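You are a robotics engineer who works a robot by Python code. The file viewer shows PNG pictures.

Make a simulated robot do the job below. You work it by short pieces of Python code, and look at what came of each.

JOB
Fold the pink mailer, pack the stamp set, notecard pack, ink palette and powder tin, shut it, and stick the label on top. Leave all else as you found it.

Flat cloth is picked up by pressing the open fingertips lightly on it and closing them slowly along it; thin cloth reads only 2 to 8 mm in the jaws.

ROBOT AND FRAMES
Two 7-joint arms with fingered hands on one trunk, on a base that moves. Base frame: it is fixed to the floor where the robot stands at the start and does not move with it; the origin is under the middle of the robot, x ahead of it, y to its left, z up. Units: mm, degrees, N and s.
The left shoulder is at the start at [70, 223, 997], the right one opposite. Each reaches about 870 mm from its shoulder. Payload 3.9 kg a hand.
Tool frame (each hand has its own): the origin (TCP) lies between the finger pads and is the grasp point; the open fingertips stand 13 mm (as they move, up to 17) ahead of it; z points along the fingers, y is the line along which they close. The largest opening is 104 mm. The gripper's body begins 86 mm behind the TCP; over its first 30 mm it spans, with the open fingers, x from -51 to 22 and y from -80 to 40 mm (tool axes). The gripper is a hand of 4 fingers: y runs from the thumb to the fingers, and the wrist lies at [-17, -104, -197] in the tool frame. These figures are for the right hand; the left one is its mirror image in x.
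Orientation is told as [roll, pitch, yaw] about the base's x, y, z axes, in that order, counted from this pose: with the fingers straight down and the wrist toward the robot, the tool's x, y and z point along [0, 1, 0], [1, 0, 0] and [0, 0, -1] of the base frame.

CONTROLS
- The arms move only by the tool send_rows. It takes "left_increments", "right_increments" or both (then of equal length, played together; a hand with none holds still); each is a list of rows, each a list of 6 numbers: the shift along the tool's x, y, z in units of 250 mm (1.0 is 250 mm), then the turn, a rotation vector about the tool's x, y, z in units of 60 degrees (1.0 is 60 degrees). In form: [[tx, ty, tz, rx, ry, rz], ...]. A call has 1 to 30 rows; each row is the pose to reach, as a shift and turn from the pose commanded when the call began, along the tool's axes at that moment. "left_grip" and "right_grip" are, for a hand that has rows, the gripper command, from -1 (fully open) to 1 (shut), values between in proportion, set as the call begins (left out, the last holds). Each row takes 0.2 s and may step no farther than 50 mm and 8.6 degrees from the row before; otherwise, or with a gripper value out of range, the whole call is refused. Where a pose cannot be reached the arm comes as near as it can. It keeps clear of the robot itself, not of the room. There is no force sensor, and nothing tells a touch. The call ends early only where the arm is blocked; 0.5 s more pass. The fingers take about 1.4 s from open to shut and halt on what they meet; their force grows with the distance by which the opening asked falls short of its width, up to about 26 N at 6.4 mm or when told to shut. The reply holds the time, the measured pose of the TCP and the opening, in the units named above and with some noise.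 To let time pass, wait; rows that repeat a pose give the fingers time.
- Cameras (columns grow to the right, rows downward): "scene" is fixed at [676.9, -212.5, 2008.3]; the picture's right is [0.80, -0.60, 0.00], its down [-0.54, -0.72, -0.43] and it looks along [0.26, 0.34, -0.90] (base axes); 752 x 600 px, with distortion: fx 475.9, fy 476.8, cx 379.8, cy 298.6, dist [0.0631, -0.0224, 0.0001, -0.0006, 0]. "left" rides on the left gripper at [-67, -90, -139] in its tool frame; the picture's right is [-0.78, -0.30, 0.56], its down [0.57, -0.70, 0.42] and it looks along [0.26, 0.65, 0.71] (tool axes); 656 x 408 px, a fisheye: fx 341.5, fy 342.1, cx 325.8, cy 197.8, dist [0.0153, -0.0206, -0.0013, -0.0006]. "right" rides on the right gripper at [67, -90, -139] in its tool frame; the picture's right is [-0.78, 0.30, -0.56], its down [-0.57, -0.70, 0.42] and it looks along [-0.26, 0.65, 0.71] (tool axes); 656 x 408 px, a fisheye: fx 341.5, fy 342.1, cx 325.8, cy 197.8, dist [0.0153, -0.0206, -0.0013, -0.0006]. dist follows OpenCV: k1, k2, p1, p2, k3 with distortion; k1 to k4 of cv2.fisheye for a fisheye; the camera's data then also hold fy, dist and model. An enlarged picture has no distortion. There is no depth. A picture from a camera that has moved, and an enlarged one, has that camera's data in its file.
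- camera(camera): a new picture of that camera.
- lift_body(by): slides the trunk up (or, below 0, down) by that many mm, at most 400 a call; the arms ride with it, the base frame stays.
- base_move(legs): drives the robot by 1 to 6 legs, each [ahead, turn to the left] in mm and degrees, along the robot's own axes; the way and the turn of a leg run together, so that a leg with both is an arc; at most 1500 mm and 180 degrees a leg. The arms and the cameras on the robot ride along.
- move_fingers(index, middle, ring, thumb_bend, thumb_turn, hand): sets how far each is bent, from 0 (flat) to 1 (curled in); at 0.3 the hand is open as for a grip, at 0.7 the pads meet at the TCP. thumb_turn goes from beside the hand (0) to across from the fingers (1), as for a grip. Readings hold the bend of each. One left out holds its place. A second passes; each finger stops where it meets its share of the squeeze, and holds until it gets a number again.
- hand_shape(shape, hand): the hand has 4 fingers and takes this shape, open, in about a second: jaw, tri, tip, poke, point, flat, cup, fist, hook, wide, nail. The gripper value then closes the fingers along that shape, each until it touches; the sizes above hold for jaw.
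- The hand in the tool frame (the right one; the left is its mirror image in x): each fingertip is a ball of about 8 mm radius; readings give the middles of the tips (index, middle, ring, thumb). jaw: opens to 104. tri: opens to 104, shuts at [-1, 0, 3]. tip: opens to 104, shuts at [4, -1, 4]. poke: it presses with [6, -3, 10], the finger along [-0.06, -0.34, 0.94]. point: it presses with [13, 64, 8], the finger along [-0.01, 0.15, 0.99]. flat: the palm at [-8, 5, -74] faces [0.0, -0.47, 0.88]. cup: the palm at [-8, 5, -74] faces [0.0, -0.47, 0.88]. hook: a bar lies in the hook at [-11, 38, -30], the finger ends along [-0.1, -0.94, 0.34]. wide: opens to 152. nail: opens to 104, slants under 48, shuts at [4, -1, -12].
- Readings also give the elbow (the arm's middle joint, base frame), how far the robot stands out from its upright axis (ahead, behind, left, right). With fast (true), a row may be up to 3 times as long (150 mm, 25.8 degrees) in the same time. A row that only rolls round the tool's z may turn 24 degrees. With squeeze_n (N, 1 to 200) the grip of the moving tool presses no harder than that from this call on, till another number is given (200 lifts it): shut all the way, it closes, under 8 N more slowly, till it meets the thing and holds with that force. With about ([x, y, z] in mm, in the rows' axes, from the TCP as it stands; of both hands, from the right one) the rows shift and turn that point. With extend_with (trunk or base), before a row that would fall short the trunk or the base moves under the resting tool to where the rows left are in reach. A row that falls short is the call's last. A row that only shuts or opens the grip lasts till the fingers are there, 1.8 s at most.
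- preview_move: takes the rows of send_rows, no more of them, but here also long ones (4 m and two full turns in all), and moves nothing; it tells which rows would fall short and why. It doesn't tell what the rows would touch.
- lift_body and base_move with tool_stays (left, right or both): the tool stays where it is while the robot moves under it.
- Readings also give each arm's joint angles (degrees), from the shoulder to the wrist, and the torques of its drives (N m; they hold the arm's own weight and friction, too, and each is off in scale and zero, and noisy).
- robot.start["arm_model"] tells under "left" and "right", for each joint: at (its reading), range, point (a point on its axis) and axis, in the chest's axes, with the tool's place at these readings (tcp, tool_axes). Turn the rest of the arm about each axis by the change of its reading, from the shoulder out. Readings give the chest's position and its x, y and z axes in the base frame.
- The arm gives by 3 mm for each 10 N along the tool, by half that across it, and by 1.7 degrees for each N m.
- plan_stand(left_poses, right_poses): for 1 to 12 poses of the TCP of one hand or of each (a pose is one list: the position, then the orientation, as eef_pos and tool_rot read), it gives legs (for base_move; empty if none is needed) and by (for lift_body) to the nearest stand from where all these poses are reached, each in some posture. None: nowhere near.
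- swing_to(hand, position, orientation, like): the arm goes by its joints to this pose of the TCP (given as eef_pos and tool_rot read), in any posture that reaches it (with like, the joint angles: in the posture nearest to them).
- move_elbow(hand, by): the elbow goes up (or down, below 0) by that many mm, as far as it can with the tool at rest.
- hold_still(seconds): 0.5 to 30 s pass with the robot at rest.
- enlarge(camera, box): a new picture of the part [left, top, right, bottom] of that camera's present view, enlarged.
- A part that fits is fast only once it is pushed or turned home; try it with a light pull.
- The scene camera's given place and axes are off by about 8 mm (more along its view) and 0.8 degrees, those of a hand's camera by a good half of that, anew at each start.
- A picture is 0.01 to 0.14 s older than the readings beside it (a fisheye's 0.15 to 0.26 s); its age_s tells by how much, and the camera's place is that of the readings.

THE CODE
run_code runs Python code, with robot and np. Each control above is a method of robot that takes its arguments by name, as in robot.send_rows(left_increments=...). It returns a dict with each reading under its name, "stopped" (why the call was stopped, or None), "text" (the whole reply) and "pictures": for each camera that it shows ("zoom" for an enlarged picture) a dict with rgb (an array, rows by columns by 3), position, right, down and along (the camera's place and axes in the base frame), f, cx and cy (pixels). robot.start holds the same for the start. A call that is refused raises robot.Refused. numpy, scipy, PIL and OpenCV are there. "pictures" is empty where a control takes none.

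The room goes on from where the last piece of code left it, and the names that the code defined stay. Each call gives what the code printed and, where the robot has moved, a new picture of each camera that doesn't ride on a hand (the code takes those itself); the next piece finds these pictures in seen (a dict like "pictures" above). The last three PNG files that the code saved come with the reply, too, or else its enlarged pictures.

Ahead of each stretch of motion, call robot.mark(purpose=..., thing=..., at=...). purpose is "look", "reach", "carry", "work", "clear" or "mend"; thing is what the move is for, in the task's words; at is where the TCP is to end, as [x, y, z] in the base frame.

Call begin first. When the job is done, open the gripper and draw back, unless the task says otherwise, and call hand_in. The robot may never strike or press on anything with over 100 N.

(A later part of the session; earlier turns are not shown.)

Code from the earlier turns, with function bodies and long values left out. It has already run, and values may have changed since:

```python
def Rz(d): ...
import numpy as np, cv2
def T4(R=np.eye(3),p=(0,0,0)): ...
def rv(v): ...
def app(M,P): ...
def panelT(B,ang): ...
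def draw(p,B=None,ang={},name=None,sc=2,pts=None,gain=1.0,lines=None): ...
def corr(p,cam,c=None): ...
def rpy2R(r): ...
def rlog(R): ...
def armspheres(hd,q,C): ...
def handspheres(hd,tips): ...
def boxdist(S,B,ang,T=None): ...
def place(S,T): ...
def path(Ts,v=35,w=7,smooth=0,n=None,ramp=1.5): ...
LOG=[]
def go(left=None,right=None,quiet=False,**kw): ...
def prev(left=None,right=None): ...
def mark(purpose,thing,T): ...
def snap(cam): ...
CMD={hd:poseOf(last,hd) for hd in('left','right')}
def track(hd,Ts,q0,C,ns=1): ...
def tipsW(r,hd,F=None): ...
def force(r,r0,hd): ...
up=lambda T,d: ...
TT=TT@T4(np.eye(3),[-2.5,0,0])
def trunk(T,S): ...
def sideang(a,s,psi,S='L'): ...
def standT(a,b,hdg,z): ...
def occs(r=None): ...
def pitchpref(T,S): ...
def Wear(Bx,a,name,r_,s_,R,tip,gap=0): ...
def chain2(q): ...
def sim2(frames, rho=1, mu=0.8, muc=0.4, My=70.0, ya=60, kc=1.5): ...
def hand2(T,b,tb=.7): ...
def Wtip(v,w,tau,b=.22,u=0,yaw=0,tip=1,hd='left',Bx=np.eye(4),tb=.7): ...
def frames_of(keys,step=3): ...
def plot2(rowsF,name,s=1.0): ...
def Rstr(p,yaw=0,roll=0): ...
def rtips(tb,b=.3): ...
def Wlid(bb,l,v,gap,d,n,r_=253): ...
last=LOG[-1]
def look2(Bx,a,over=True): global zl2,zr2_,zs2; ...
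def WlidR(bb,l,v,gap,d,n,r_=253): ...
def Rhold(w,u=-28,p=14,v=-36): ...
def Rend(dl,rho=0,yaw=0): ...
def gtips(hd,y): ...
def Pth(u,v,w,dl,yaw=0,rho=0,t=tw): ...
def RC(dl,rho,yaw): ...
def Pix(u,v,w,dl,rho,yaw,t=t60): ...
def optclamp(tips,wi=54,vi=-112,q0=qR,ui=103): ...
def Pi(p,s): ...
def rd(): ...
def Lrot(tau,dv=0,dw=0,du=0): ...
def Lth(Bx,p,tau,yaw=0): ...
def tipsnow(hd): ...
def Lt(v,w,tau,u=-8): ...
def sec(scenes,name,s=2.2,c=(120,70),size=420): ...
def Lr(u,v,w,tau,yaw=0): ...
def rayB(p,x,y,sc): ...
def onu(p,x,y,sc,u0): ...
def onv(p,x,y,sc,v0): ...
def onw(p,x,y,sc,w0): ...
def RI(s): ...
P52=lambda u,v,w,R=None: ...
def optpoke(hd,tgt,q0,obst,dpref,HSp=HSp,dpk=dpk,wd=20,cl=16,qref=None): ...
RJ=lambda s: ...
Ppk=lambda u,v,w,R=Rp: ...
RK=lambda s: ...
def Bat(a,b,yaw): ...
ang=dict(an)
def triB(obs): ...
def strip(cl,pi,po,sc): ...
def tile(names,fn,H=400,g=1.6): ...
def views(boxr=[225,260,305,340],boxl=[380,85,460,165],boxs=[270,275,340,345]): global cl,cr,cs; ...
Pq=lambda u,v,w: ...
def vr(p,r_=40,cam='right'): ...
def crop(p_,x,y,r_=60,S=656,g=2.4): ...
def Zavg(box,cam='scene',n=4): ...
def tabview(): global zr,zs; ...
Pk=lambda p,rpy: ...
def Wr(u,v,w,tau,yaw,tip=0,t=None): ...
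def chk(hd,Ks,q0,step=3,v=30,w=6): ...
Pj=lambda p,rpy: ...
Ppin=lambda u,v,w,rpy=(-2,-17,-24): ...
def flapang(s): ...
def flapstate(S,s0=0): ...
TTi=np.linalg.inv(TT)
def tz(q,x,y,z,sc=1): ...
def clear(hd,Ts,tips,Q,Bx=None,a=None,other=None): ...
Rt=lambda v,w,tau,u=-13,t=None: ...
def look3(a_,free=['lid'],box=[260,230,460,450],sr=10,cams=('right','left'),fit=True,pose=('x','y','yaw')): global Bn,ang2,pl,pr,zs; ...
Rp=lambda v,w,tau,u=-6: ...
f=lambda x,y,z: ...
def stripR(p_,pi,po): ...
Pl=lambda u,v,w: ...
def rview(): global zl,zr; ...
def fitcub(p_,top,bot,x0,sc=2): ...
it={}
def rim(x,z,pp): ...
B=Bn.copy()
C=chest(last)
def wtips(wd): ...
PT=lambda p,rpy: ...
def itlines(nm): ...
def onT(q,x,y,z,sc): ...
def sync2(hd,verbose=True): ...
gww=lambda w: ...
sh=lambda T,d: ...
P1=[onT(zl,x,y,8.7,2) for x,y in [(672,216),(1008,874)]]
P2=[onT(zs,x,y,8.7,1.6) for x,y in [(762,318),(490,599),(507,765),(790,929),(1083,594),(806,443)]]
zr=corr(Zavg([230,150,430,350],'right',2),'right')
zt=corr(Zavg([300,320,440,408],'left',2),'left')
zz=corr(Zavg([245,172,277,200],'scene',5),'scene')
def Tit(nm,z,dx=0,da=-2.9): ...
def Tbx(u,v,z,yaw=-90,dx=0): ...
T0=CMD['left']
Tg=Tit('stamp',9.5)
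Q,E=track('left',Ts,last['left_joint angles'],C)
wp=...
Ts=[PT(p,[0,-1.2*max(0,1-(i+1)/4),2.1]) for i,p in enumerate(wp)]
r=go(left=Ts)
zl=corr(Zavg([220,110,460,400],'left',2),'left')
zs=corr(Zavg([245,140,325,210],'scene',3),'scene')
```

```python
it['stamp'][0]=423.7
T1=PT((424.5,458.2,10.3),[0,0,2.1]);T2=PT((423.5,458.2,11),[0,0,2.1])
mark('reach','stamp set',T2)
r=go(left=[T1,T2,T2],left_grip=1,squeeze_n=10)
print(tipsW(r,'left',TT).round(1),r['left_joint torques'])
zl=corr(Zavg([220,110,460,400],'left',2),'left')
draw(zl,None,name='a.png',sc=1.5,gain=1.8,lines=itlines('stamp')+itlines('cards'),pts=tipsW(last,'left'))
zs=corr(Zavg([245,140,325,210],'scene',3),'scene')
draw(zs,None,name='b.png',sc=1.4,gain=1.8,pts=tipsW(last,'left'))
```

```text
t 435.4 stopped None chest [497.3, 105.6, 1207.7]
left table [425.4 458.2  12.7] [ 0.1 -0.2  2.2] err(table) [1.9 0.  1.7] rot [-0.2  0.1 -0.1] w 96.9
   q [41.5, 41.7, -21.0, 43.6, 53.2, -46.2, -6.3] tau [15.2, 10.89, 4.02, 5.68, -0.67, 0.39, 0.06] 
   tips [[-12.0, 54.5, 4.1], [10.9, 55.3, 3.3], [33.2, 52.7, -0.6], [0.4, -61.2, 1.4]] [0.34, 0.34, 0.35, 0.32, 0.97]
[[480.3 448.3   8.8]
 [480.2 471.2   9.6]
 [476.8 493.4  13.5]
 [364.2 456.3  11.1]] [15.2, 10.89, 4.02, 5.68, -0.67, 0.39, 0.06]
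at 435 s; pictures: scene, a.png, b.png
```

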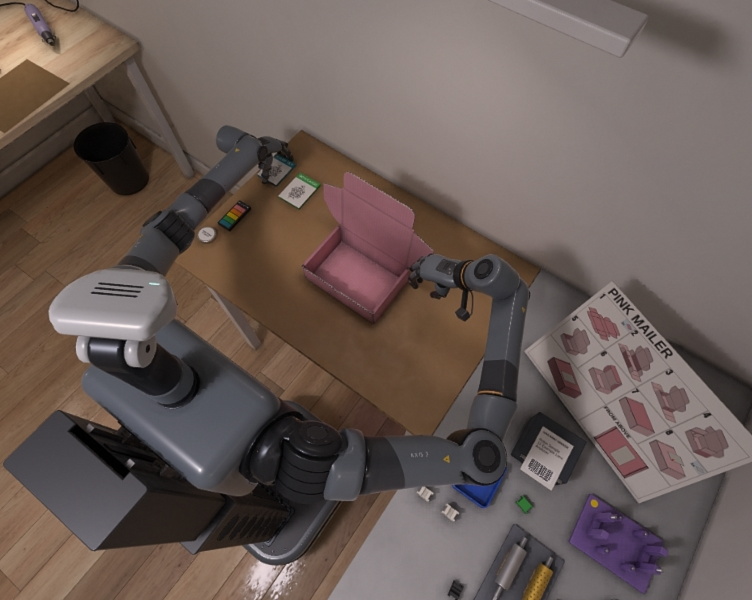

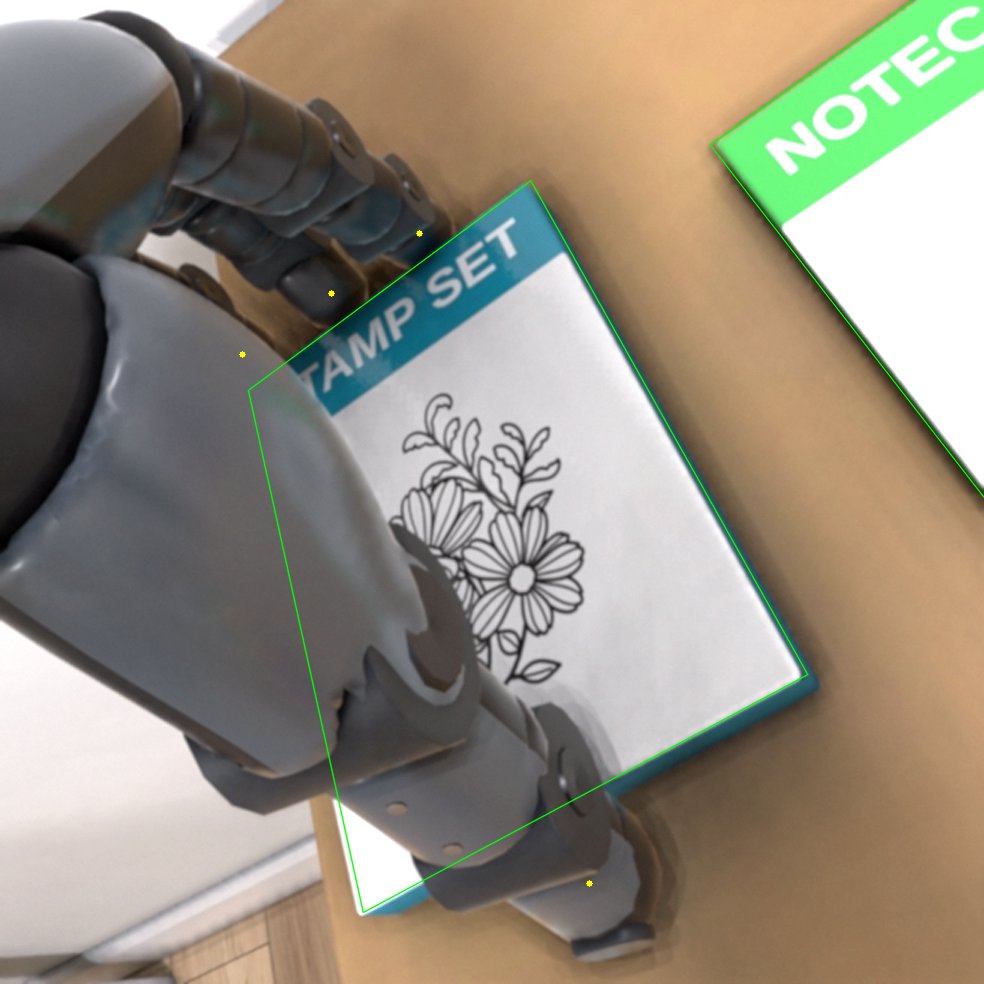

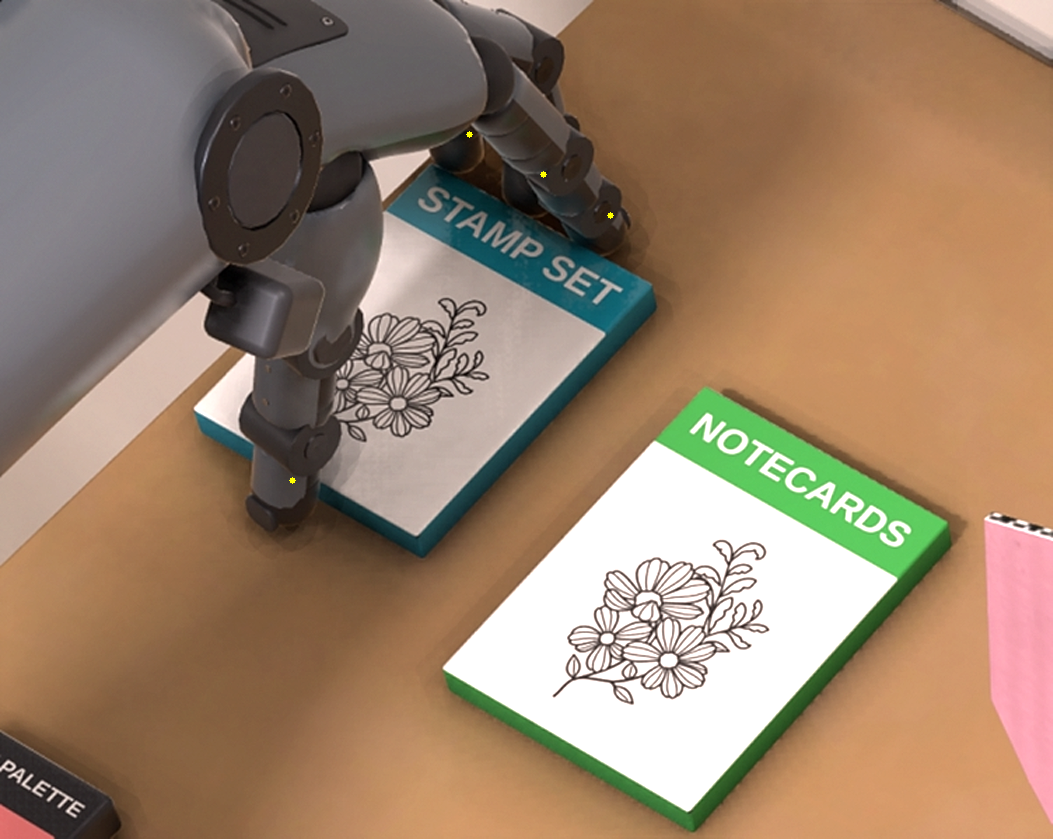

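```python
def carry_path(T0,u,v,z,yaw=-90,zc=118):
    p0=app(TTi,T0[:3,3]);y0=np.degrees(np.arctan2(*(TT[:3,:3].T@T0[:3,1])[[1,0]]))
    via=[T0,up(T0,22),PT([p0[0]+(262-p0[0])*.35,p0[1]+(250-p0[1])*.3,85],[0,0,y0+(yaw-y0)*.15]),PT([258,250,zc],[0,0,(y0+yaw)/2]),Tbx(u-3,v+28,zc-4,yaw),Tbx(u,v,zc-36,yaw),Tbx(u,v,z,yaw)]
    return via
def itemS(nm,dy=0,dz=-7):
    x=it[nm]
    if nm=='tin': P=[[x[2]*np.cos(a),x[2]*np.sin(a)+dy,-dz,5] for a in np.linspace(0,6.28,12)]
    else: P=[[i*x[4]/2,j*x[3]/2+dy,-dz,5] for i in (-1,-.5,0,.5,1) for j in (-1,-.5,0,.5,1)]
    return np.array(P,float)
def itemclear(nm,Ts):
    S=itemS(nm);T_=panelT(B,ang);o=[]
    for i,T in enumerate(Ts):
        D=boxdist(place(S,T),B,ang,T_);o.append(min((round(D[n].min()),n,i) for n in D))
    print('item',sorted(o)[:4])
Ts=path(carry_path(CMD['left'],5,-24,34),v=34,w=7,smooth=25)
print(len(Ts));print(np.round([app(TTi,T[:3,3]) for T in Ts]).tolist())
Q,E=track('left',Ts,last['left_joint angles'],C);print(Q[-1].round(),E.max(0))
Qr=np.array(last['right_joint angles']);SR=np.vstack([place(handspheres('right',np.array(last['right_fingertips'])),CMD['right']),armspheres('right',Qr,C)[3:]])
clear('left',Ts,np.array(last['left_fingertips']),Q,other=SR);itemclear('stamp',Ts)
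prev(left=Ts)
```

```text
19
[[423.0, 458.0, 22.0], [408.0, 441.0, 44.0], [389.0, 420.0, 61.0], [370.0, 396.0, 72.0], [351.0, 371.0, 80.0], [334.0, 344.0, 87.0], [322.0, 314.0, 92.0], [313.0, 283.0, 95.0], [306.0, 251.0, 96.0], [297.0, 220.0, 97.0], [283.0, 191.0, 103.0], [271.0, 161.0, 105.0], [262.0, 129.0, 106.0], [259.0, 97.0, 105.0], [259.0, 65.0, 101.0], [260.0, 32.0, 95.0], [261.0, 5.0, 78.0], [261.0, -1.0, 47.0], [261.0, -1.0, 36.0]]
[ 38.  31. -41.  92.  74. -72. -46.] 0.0001295502427205836
left box -10 ('fL', 9, 15) table 10 clutter 442 other 106 jm 35
item [(0, 'fL', 10), (11, 'fL', 11), (16, 'rL', 9), (18, 'iL', 13)]
every row is in reach
at 435 s; pictures: scene
```

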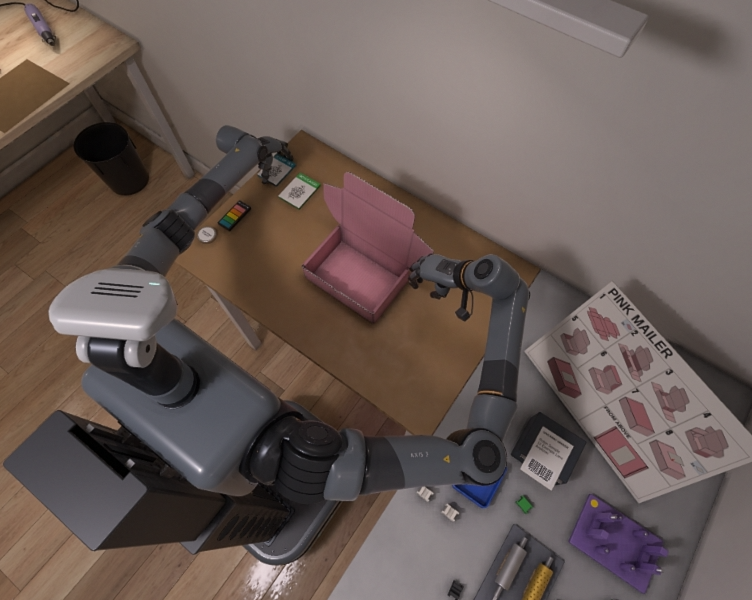

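```python
from scipy.interpolate import PchipInterpolator
from scipy.spatial.transform import Rotation as Rot
def spl(Ts,v=34,w=7,ramp=1.5,n=None):
    R0=Ts[len(Ts)//2][:3,:3]
    X=np.array([np.r_[app(TTi,T[:3,3]),rlog(T[:3,:3]@R0.T)] for T in Ts])
    d=np.maximum(np.linalg.norm(np.diff(X[:,:3],axis=0),axis=1)/v,np.linalg.norm(np.diff(X[:,3:],axis=0),axis=1)/w)
    s=np.r_[0,np.cumsum(np.maximum(d,1e-3))];f=PchipInterpolator(s,X);Y=f(np.linspace(0,s[-1],120))
    return path([T4(rv(y[3:])@R0,app(TT,y[:3])) for y in Y],v=v,w=w,ramp=ramp,n=n)
def carry_path(T0,u,v,z,yaw=-90,zc=112):
    p0=app(TTi,T0[:3,3]);y0=np.degrees(np.arctan2(*(TT[:3,:3].T@T0[:3,1])[[1,0]]))
    return [T0,up(T0,18),PT([p0[0]+(258-p0[0])*.5,p0[1]+(235-p0[1])*.42,80],[0,0,y0+(yaw-y0)*.22]),PT([256,235,zc],[0,0,y0+(yaw-y0)*.55]),Tbx(u-3,v+45,zc,yaw*.97),Tbx(u,v+3,zc-32,yaw),Tbx(u,v,z,yaw)]
Ts=spl(carry_path(CMD['left'],5,-24,34),v=36,w=7.5)
print(len(Ts));print(np.round([app(TTi,T[:3,3]) for T in Ts]).tolist())
Q,E=track('left',Ts,last['left_joint angles'],C);print(Q[-1].round(),E.max(0))
clear('left',Ts,np.array(last['left_fingertips']),Q,other=SR);itemclear('stamp',Ts)
prev(left=Ts)
```

```text
19
[[424.0, 458.0, 23.0], [411.0, 445.0, 50.0], [388.0, 420.0, 62.0], [365.0, 394.0, 71.0], [343.0, 368.0, 79.0], [321.0, 341.0, 88.0], [298.0, 316.0, 97.0], [277.0, 289.0, 105.0], [260.0, 258.0, 110.0], [256.0, 225.0, 112.0], [256.0, 194.0, 113.0], [256.0, 163.0, 113.0], [257.0, 131.0, 113.0], [258.0, 96.0, 114.0], [258.0, 60.0, 114.0], [260.0, 26.0, 108.0], [261.0, 2.0, 83.0], [261.0, -1.0, 48.0], [261.0, -1.0, 36.0]]
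[ 38.  32. -41.  92.  75. -72. -46.] 0.0002302554559260383
left box 14 ('iR', 18, 15) table 11 clutter 442 other 100 jm 31
item [(22, 'base', 18), (25, 'rL', 10), (26, 'iL', 11), (26, 'rL', 12)]
every row is in reach
at 435 s; pictures: scene
```

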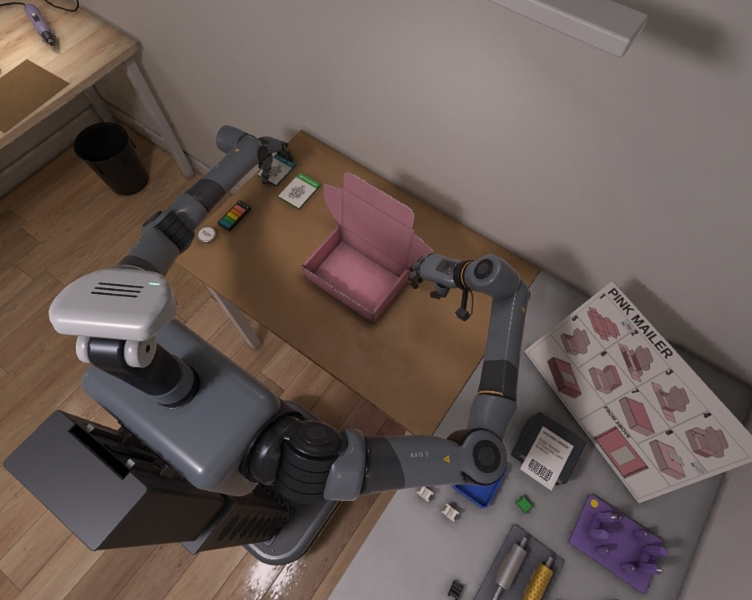

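```python
Ts=spl(carry_path(CMD['left'],5,-22,24),v=34,w=7.2,ramp=2)
mark('carry','stamp set',Tbx(5,-22,12))
r=go(left=Ts)
zs=corr(Zavg([290,215,430,335],'scene',3),'scene')
draw(zs,B,ang,name='a.png',sc=1.4,gain=1.5,pts=tipsW(last,'left'))
pl=corr(snap('left'),'left');draw(pl,B,ang,name='b.png',sc=1.8,gain=1.5,pts=tipsW(last,'left'))
print(tipsW(r,'left',B).round(1))
```

```text
t 440.1 stopped None chest [499.8, 106.0, 1206.8]
left table [262.    1.   26.9] [ -0.2   0.1 -90.3] err(table) [0.6 0.3 1.2] rot [ 0.1 -0.2 -0.2] w 0.0
   q [37.5, 31.4, -41.7, 91.3, 74.4, -71.3, -46.2] tau [15.03, 2.94, 7.42, 6.23, -0.29, 0.61, 0.14] 
   tips [[-6.8, 4.7, 3.4], [11.0, 2.3, 2.5], [30.0, 3.9, 0.2], [0.8, -6.1, 2.4]] [0.7, 0.71, 0.71, 0.72, 1.0]
[[ -1.2 -26.4  21.8]
 [ 16.6 -24.   22.7]
 [ 35.6 -25.5  24.9]
 [  6.4 -15.6  22.8]]
at 440 s; pictures: scene, a.png, b.png
```

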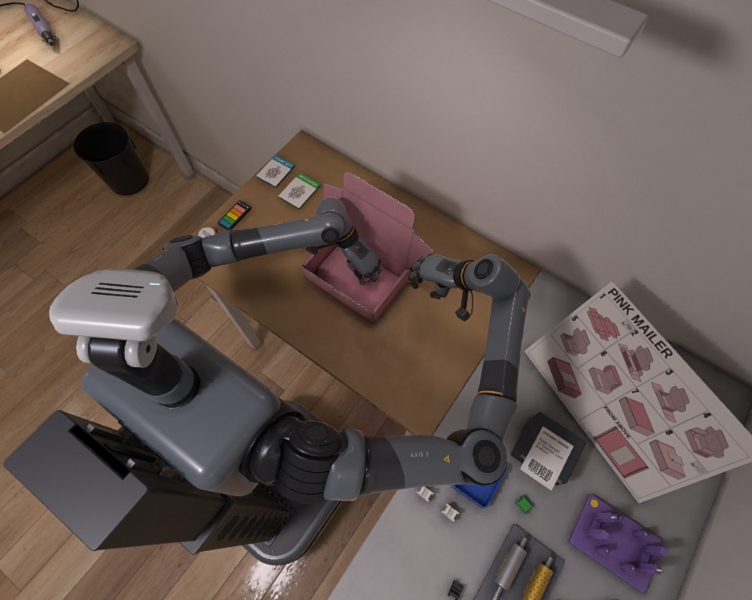

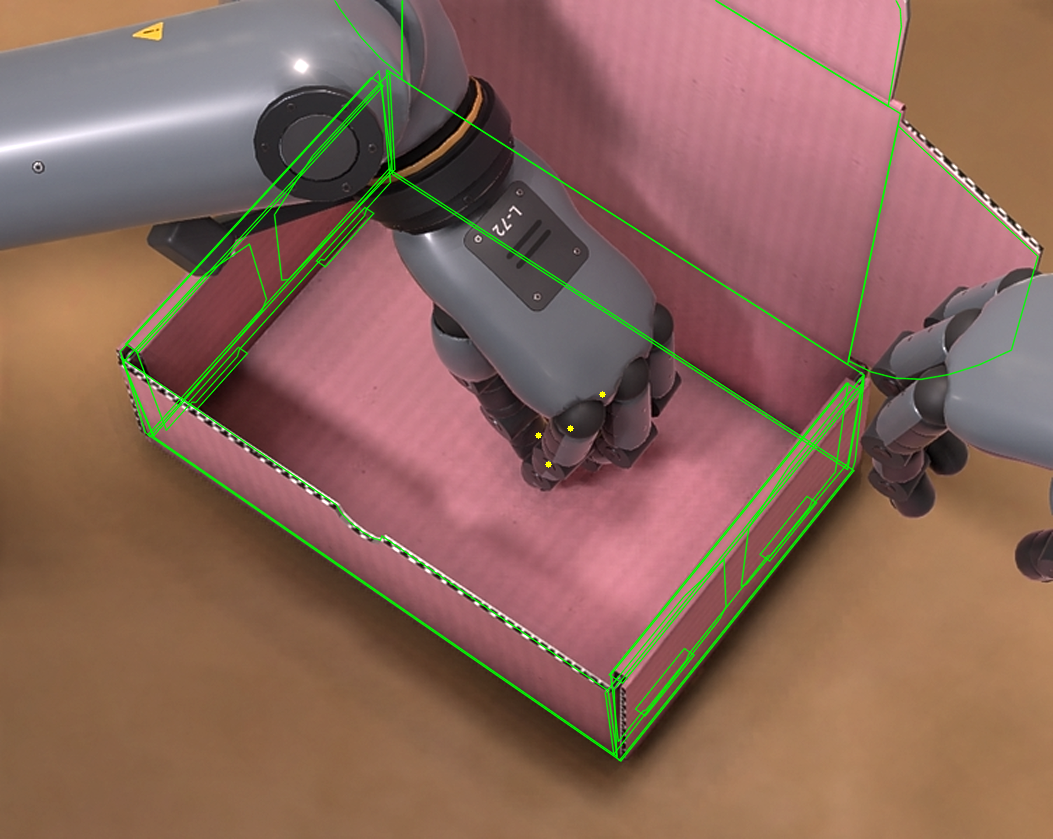

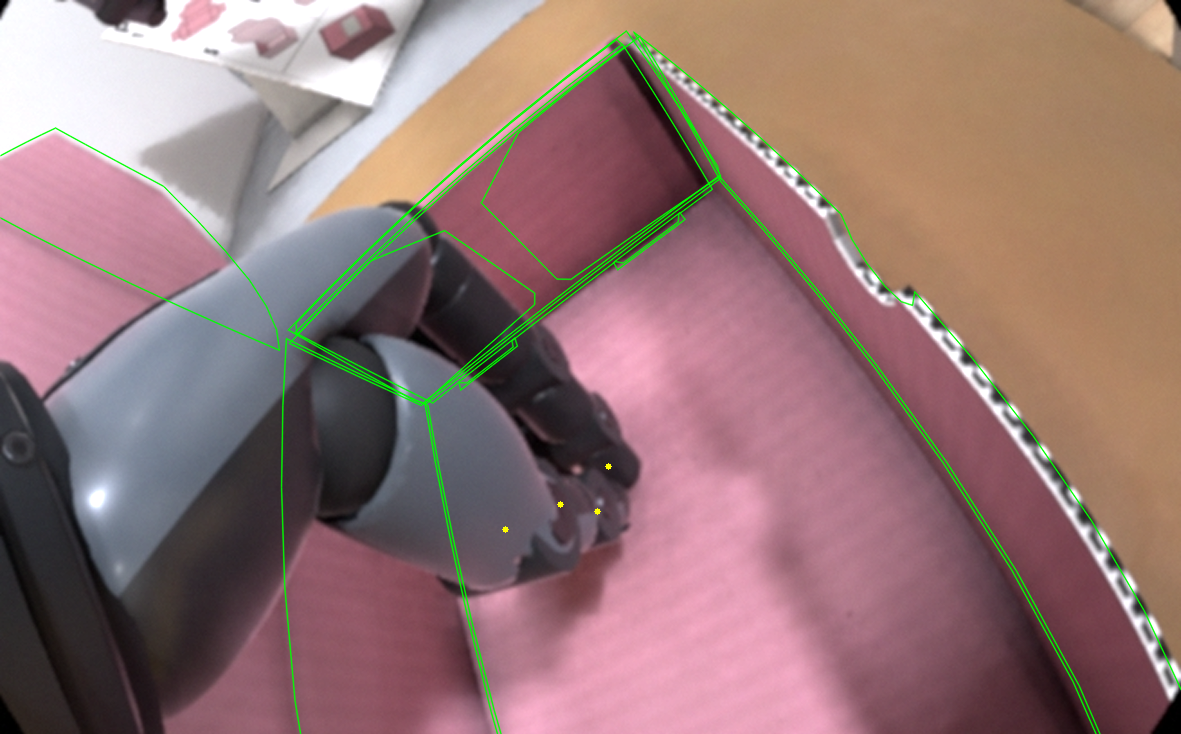

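```python
zs=corr(Zavg([245,145,325,215],'scene',4),'scene')
it['stamp']=np.array([421,458.2,2.1,99,74.4,8.7])
draw(zs,None,name='a.png',sc=2,gain=1.6,lines=itlines('stamp')+itlines('cards'))
print(robot.start.get('stands out'),[(round(r['t']),app(TTi,r['chest position']).round().tolist()) for r in LOG[::12]])
```

```text
[680.0, 240.0, 545.0, 328.0] [(2, [-489.0, -35.0, 198.0]), (35, [-487.0, -33.0, 407.0]), (66, [-393.0, -45.0, 407.0]), (94, [-394.0, -47.0, 410.0]), (191, [-490.0, -35.0, 407.0]), (238, [-489.0, -34.0, 407.0]), (269, [-490.0, -34.0, 407.0]), (287, [-488.0, -34.0, 406.0]), (312, [-487.0, -33.0, 406.0]), (329, [-486.0, -34.0, 406.0]), (348, [-490.0, -34.0, 406.0]), (371, [-488.0, -34.0, 408.0]), (407, [-488.0, -33.0, 408.0]), (432, [-285.0, -34.0, 407.0])]
at 440 s; pictures: a.png
```

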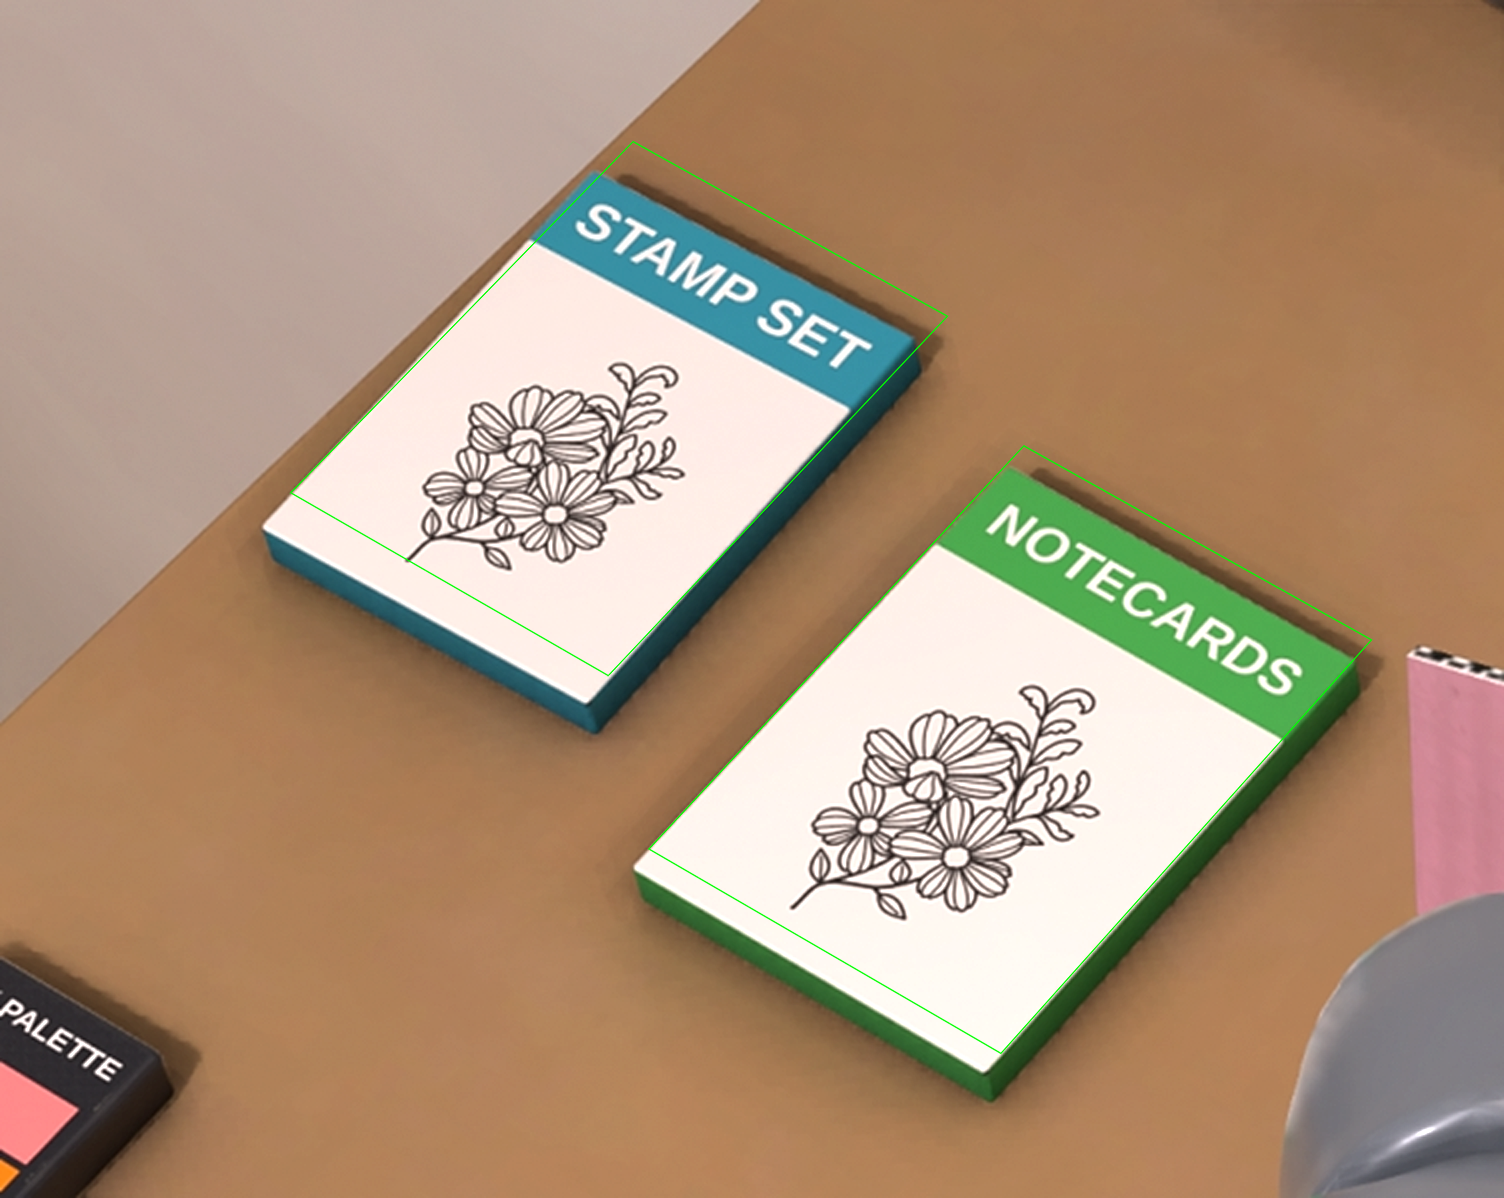

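```python
P=np.array([onT(zs,x,y,8.7,2) for x,y in [(915,340),(589,703),(263,526),(596,170)]]);c=P.mean(0);d=(P[0]-P[1]+P[3]-P[2])/2
print(P.round(1),c.round(1),np.degrees(np.arctan2(d[1],d[0])),np.linalg.norm(d))
it['stamp'][:3]=[c[0]+4.5,c[1]-.5,np.degrees(np.arctan2(d[1],d[0]))]
def Tit(nm,z,dx=0,pit=-1.1,rol=0,dy=0):
    x=it[nm];yaw=x[2] if nm!='tin' else 10.
    return TT@T4(Rz(yaw),[x[0],x[1],z])@T4(rpy2R([rol,pit,0]))@T4(np.eye(3),[dx,dy,0])
Tg=Tit('stamp',34,dx=18)
via=[CMD['left'],Tbx(5,-18,80),Tbx(2,25,112,-87),PT([256,235,112],[0,0,-50]),PT([335,365,80],[0,0,-16]),Tit('stamp',46,dx=16,dy=-6),Tg]
Ts=spl(via,v=38,w=7.5);print(len(Ts))
Q,E=track('left',Ts,last['left_joint angles'],C);print(Q[-1].round(),E.max(0))
clear('left',Ts,wtips(122),Q,other=SR);prev(left=Ts)
```

```text
[[464.  423.9   8.7]
 [366.2 417.8   8.7]
 [361.5 492.4   8.7]
 [459.9 498.2   8.7]] [412.9 458.1   8.7] 3.463804830614586 98.28621396946541
19
[ 39.  45. -20.  49.  54. -48.  -4.] 0.00048440222819968646
left box 6 ('iR', 0, 16) table 29 clutter 432 other 99 jm 31
every row is in reach
at 440 s; pictures: scene
```

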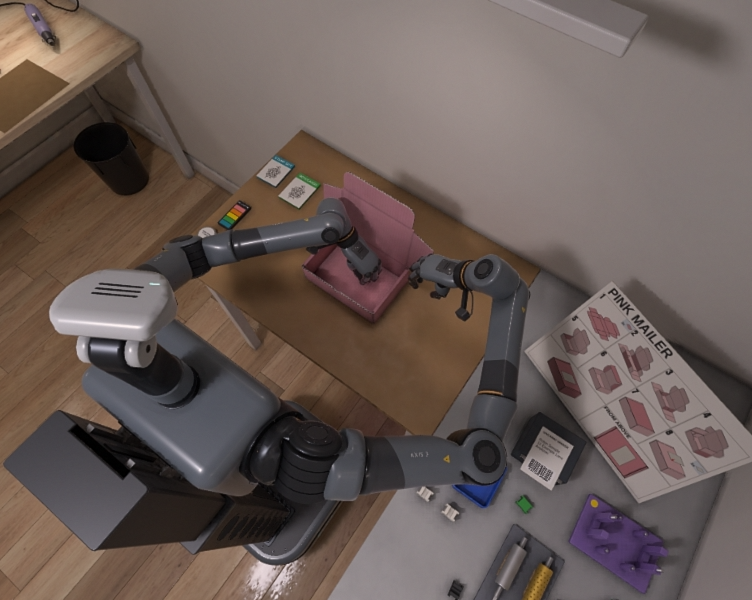

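```python
mark('mend','stamp set',Tit('stamp',10,dx=18))
r=go(left=Ts,left_grip=gww(118),squeeze_n=200)
zl=corr(Zavg([230,90,470,380],'left',2),'left')
draw(zl,None,name='a.png',sc=1.8,gain=1.6,lines=itlines('stamp')+itlines('cards'),pts=tipsW(last,'left'))
print(tipsW(r,'left',TT).round(1))
```

```text
t 444.4 stopped None chest [499.5, 106.2, 1206.8]
left table [414.7 474.5  34.2] [-0.1 -0.8  3.7] err(table) [-1.6 -1.   0.2] rot [ 0.3 -0.1 -0.2] w 117.0
   q [38.0, 45.3, -19.2, 50.8, 52.6, -48.9, -2.6] tau [16.22, 11.78, 5.08, 6.36, -0.82, 0.84, 0.12] 
   tips [[-12.8, 65.8, -1.6], [11.6, 67.7, 0.3], [35.5, 66.5, -3.8], [0.1, -67.2, -3.8]] [0.27, 0.26, 0.26, 0.08, 0.97]
[[481.2 465.9  36.7]
 [481.6 490.4  34.8]
 [478.8 514.2  38.9]
 [347.6 470.4  37.1]]
at 444 s; pictures: scene, a.png
```

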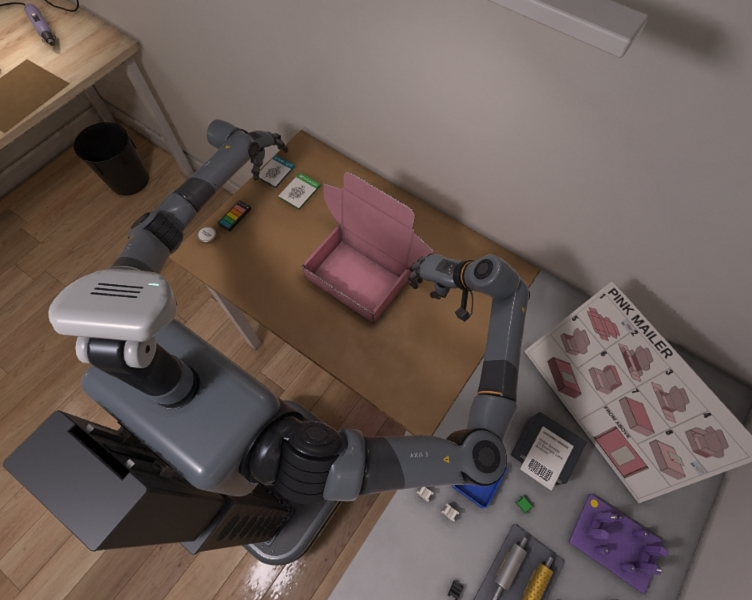

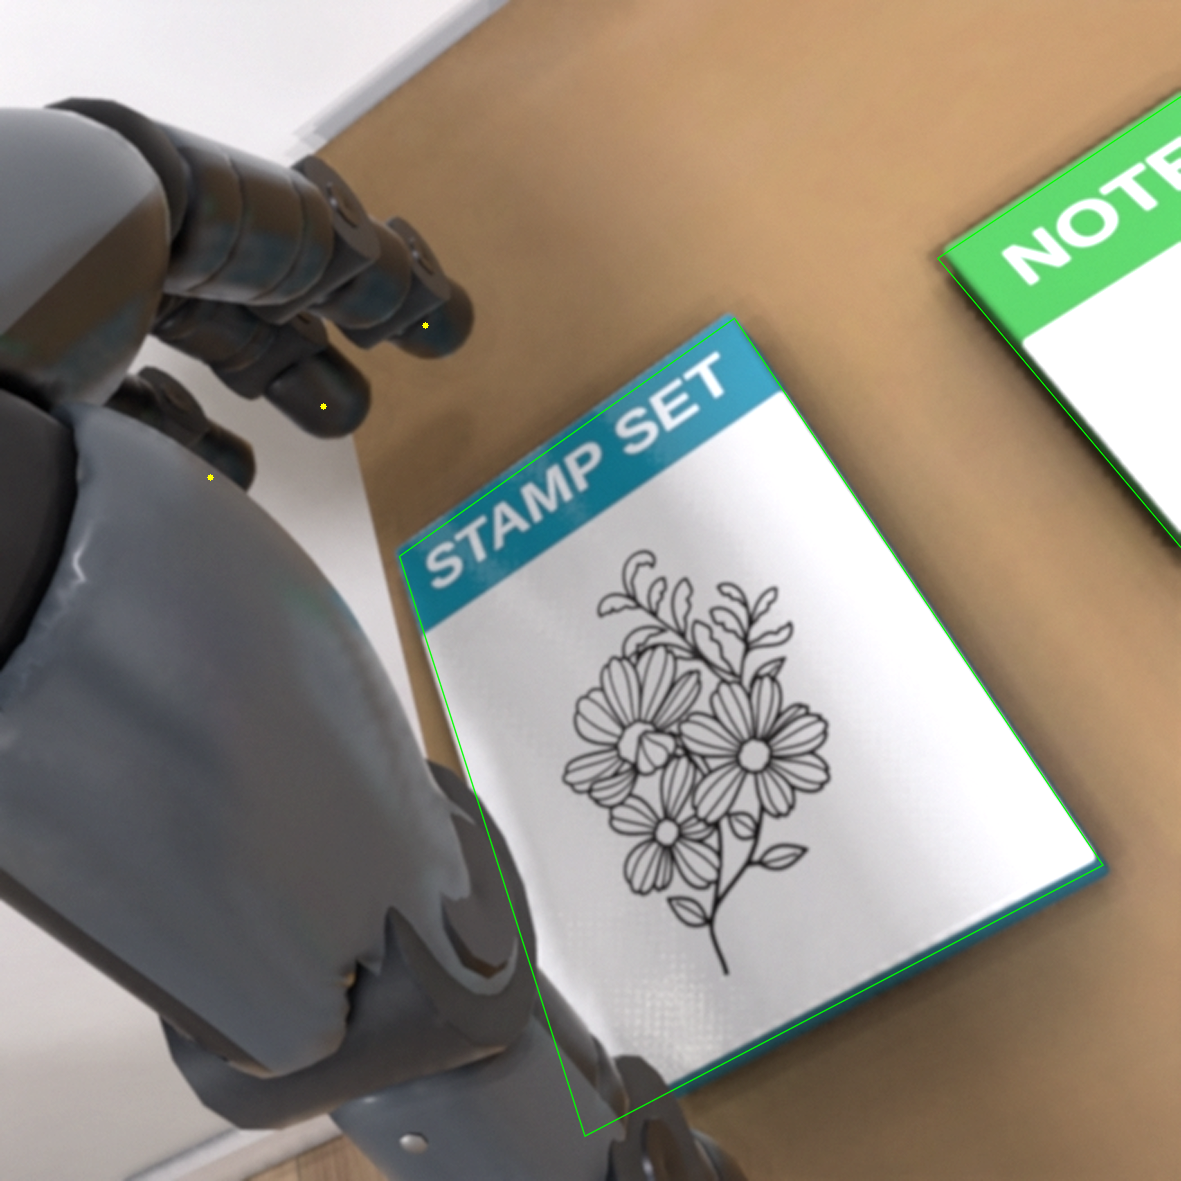

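```python
it['stamp'][0]+=.5
mark('reach','stamp set',Tit('stamp',9.5,dx=18))
r0=go(left=[Tit('stamp',z,dx=18) for z in (27,17,11,9.3)])
print(tipsW(r0,'left',TT).round(1))
r=go(left=[Tit('stamp',z,dx=18) for z in (9.3,9.3,9.3,9.5,9.8,10.1)],left_grip=1,squeeze_n=200)
print(tipsW(r,'left',TT).round(1),force(r,r0,'left').round(1))
zl=corr(Zavg([200,90,470,400],'left',2),'left')
draw(zl,None,name='a.png',sc=1.6,gain=1.7,lines=itlines('stamp'),pts=tipsW(last,'left'))
zs=corr(Zavg([240,145,310,205],'scene',3),'scene')
draw(zs,None,name='b.png',sc=1.5,gain=1.8,pts=tipsW(last,'left'))
```

```text
t 445.7 stopped None chest [499.6, 106.1, 1206.8]
left table [415.2 474.8   9.2] [ 0.  -0.8  3.7] err(table) [-1.6 -0.8 -0.1] rot [ 0.3  0.  -0.2] w 117.0
   q [39.4, 43.1, -20.0, 45.1, 53.5, -45.6, -5.7] tau [17.61, 11.04, 4.28, 5.76, -0.63, 0.9, 0.06] 
   tips [[-12.8, 65.8, -1.6], [11.6, 67.7, 0.3], [35.5, 66.5, -3.8], [0.1, -67.2, -3.8]] [0.27, 0.26, 0.26, 0.08, 0.97]
[[481.7 466.2  11.7]
 [482.1 490.7   9.8]
 [479.3 514.5  13.9]
 [348.1 470.6  12.1]]
t 447.9 stopped None chest [499.4, 105.6, 1206.8]
left table [416.4 474.2  11.1] [ 0.  -0.9  3.7] err(table) [-0.4 -1.3  1. ] rot [ 0.2  0.  -0.2] w 97.2
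   q [39.5, 43.1, -20.0, 45.2, 53.5, -45.8, -5.6] tau [15.29, 10.25, 4.22, 4.64, -0.52, 0.49, -0.04] 
   tips [[-12.8, 53.4, 3.4], [11.1, 52.9, 2.7], [33.9, 46.3, 0.2], [1.2, -58.1, 1.6]] [0.35, 0.35, 0.41, 0.3, 0.99]
[[470.6 464.9   8.5]
 [468.5 488.7   9.2]
 [460.5 511.   11.6]
 [358.4 471.7   8.6]] [ 0.9 -0.3  2.4]
at 448 s; pictures: scene, a.png, b.png
```

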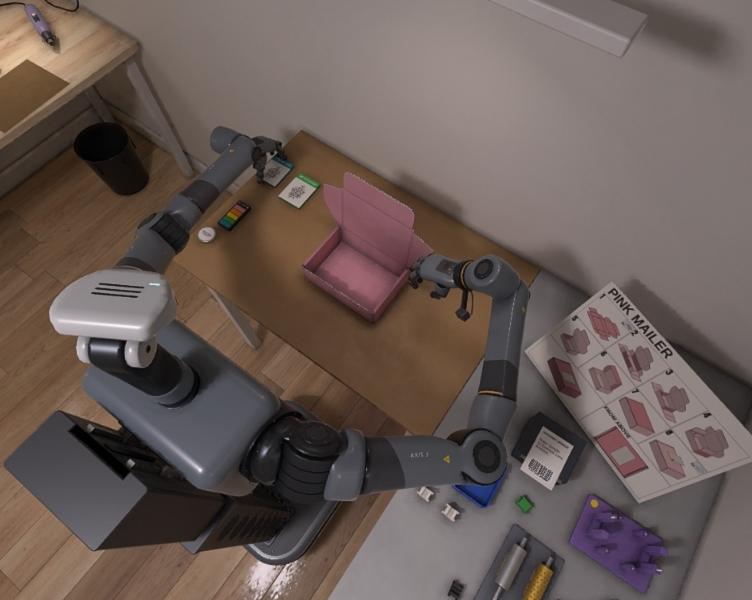

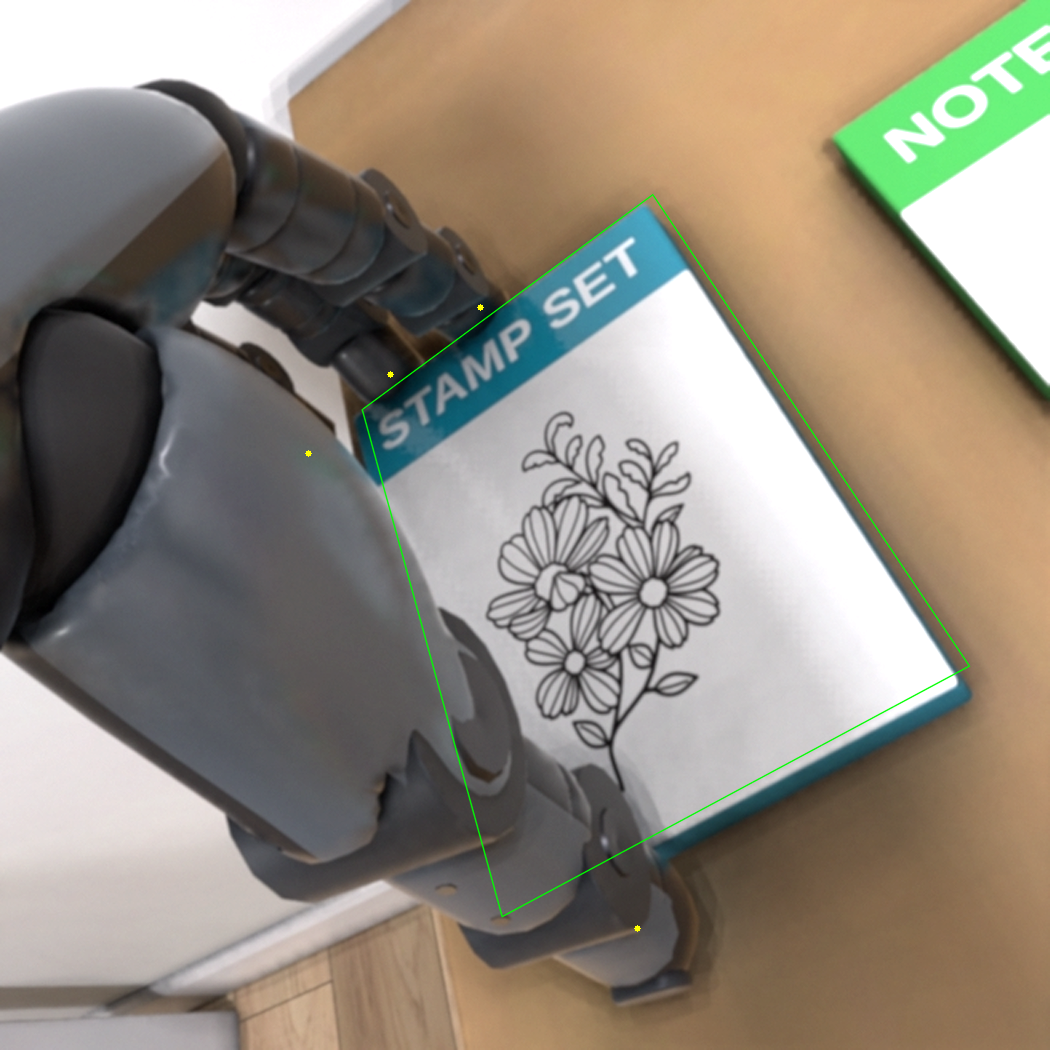

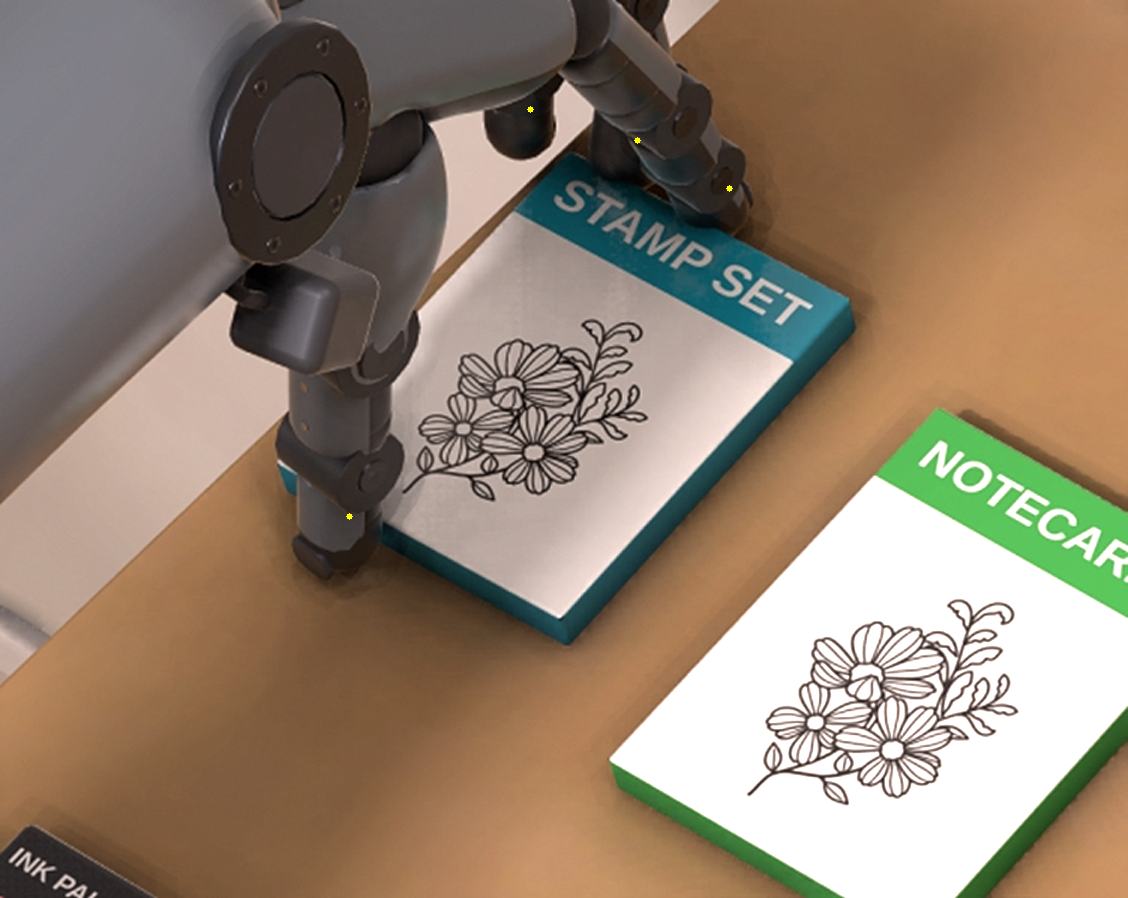

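```python
mark('carry','stamp set',Tbx(5,-22,12))
r=go(left=[Tit('stamp',z,dx=18) for z in (11,12.3,14.5,19,25)])
zs=corr(Zavg([240,140,310,200],'scene',3),'scene')
draw(zs,None,name='b.png',sc=1.5,gain=1.8,pts=tipsW(last,'left'))
zl=corr(Zavg([200,90,470,400],'left',2),'left')
draw(zl,None,name='a.png',sc=1.6,gain=1.7,pts=tipsW(last,'left'))
```

```text
t 449.4 stopped None chest [499.6, 106.2, 1206.8]
left table [416.3 475.8  27.2] [ 0.  -0.9  3.6] err(table) [-0.5  0.3  2.2] rot [ 0.2  0.  -0.1] w 93.5
   q [38.4, 44.6, -19.2, 48.9, 52.8, -47.7, -3.9] tau [16.96, 12.02, 5.25, 5.89, -0.63, 0.64, 0.04] 
   tips [[-12.8, 53.4, 3.4], [11.1, 52.9, 2.7], [33.9, 46.3, 0.2], [0.0, -56.4, 2.0]] [0.34, 0.35, 0.41, 0.33, 0.98]
at 449 s; pictures: scene, b.png, a.png
```

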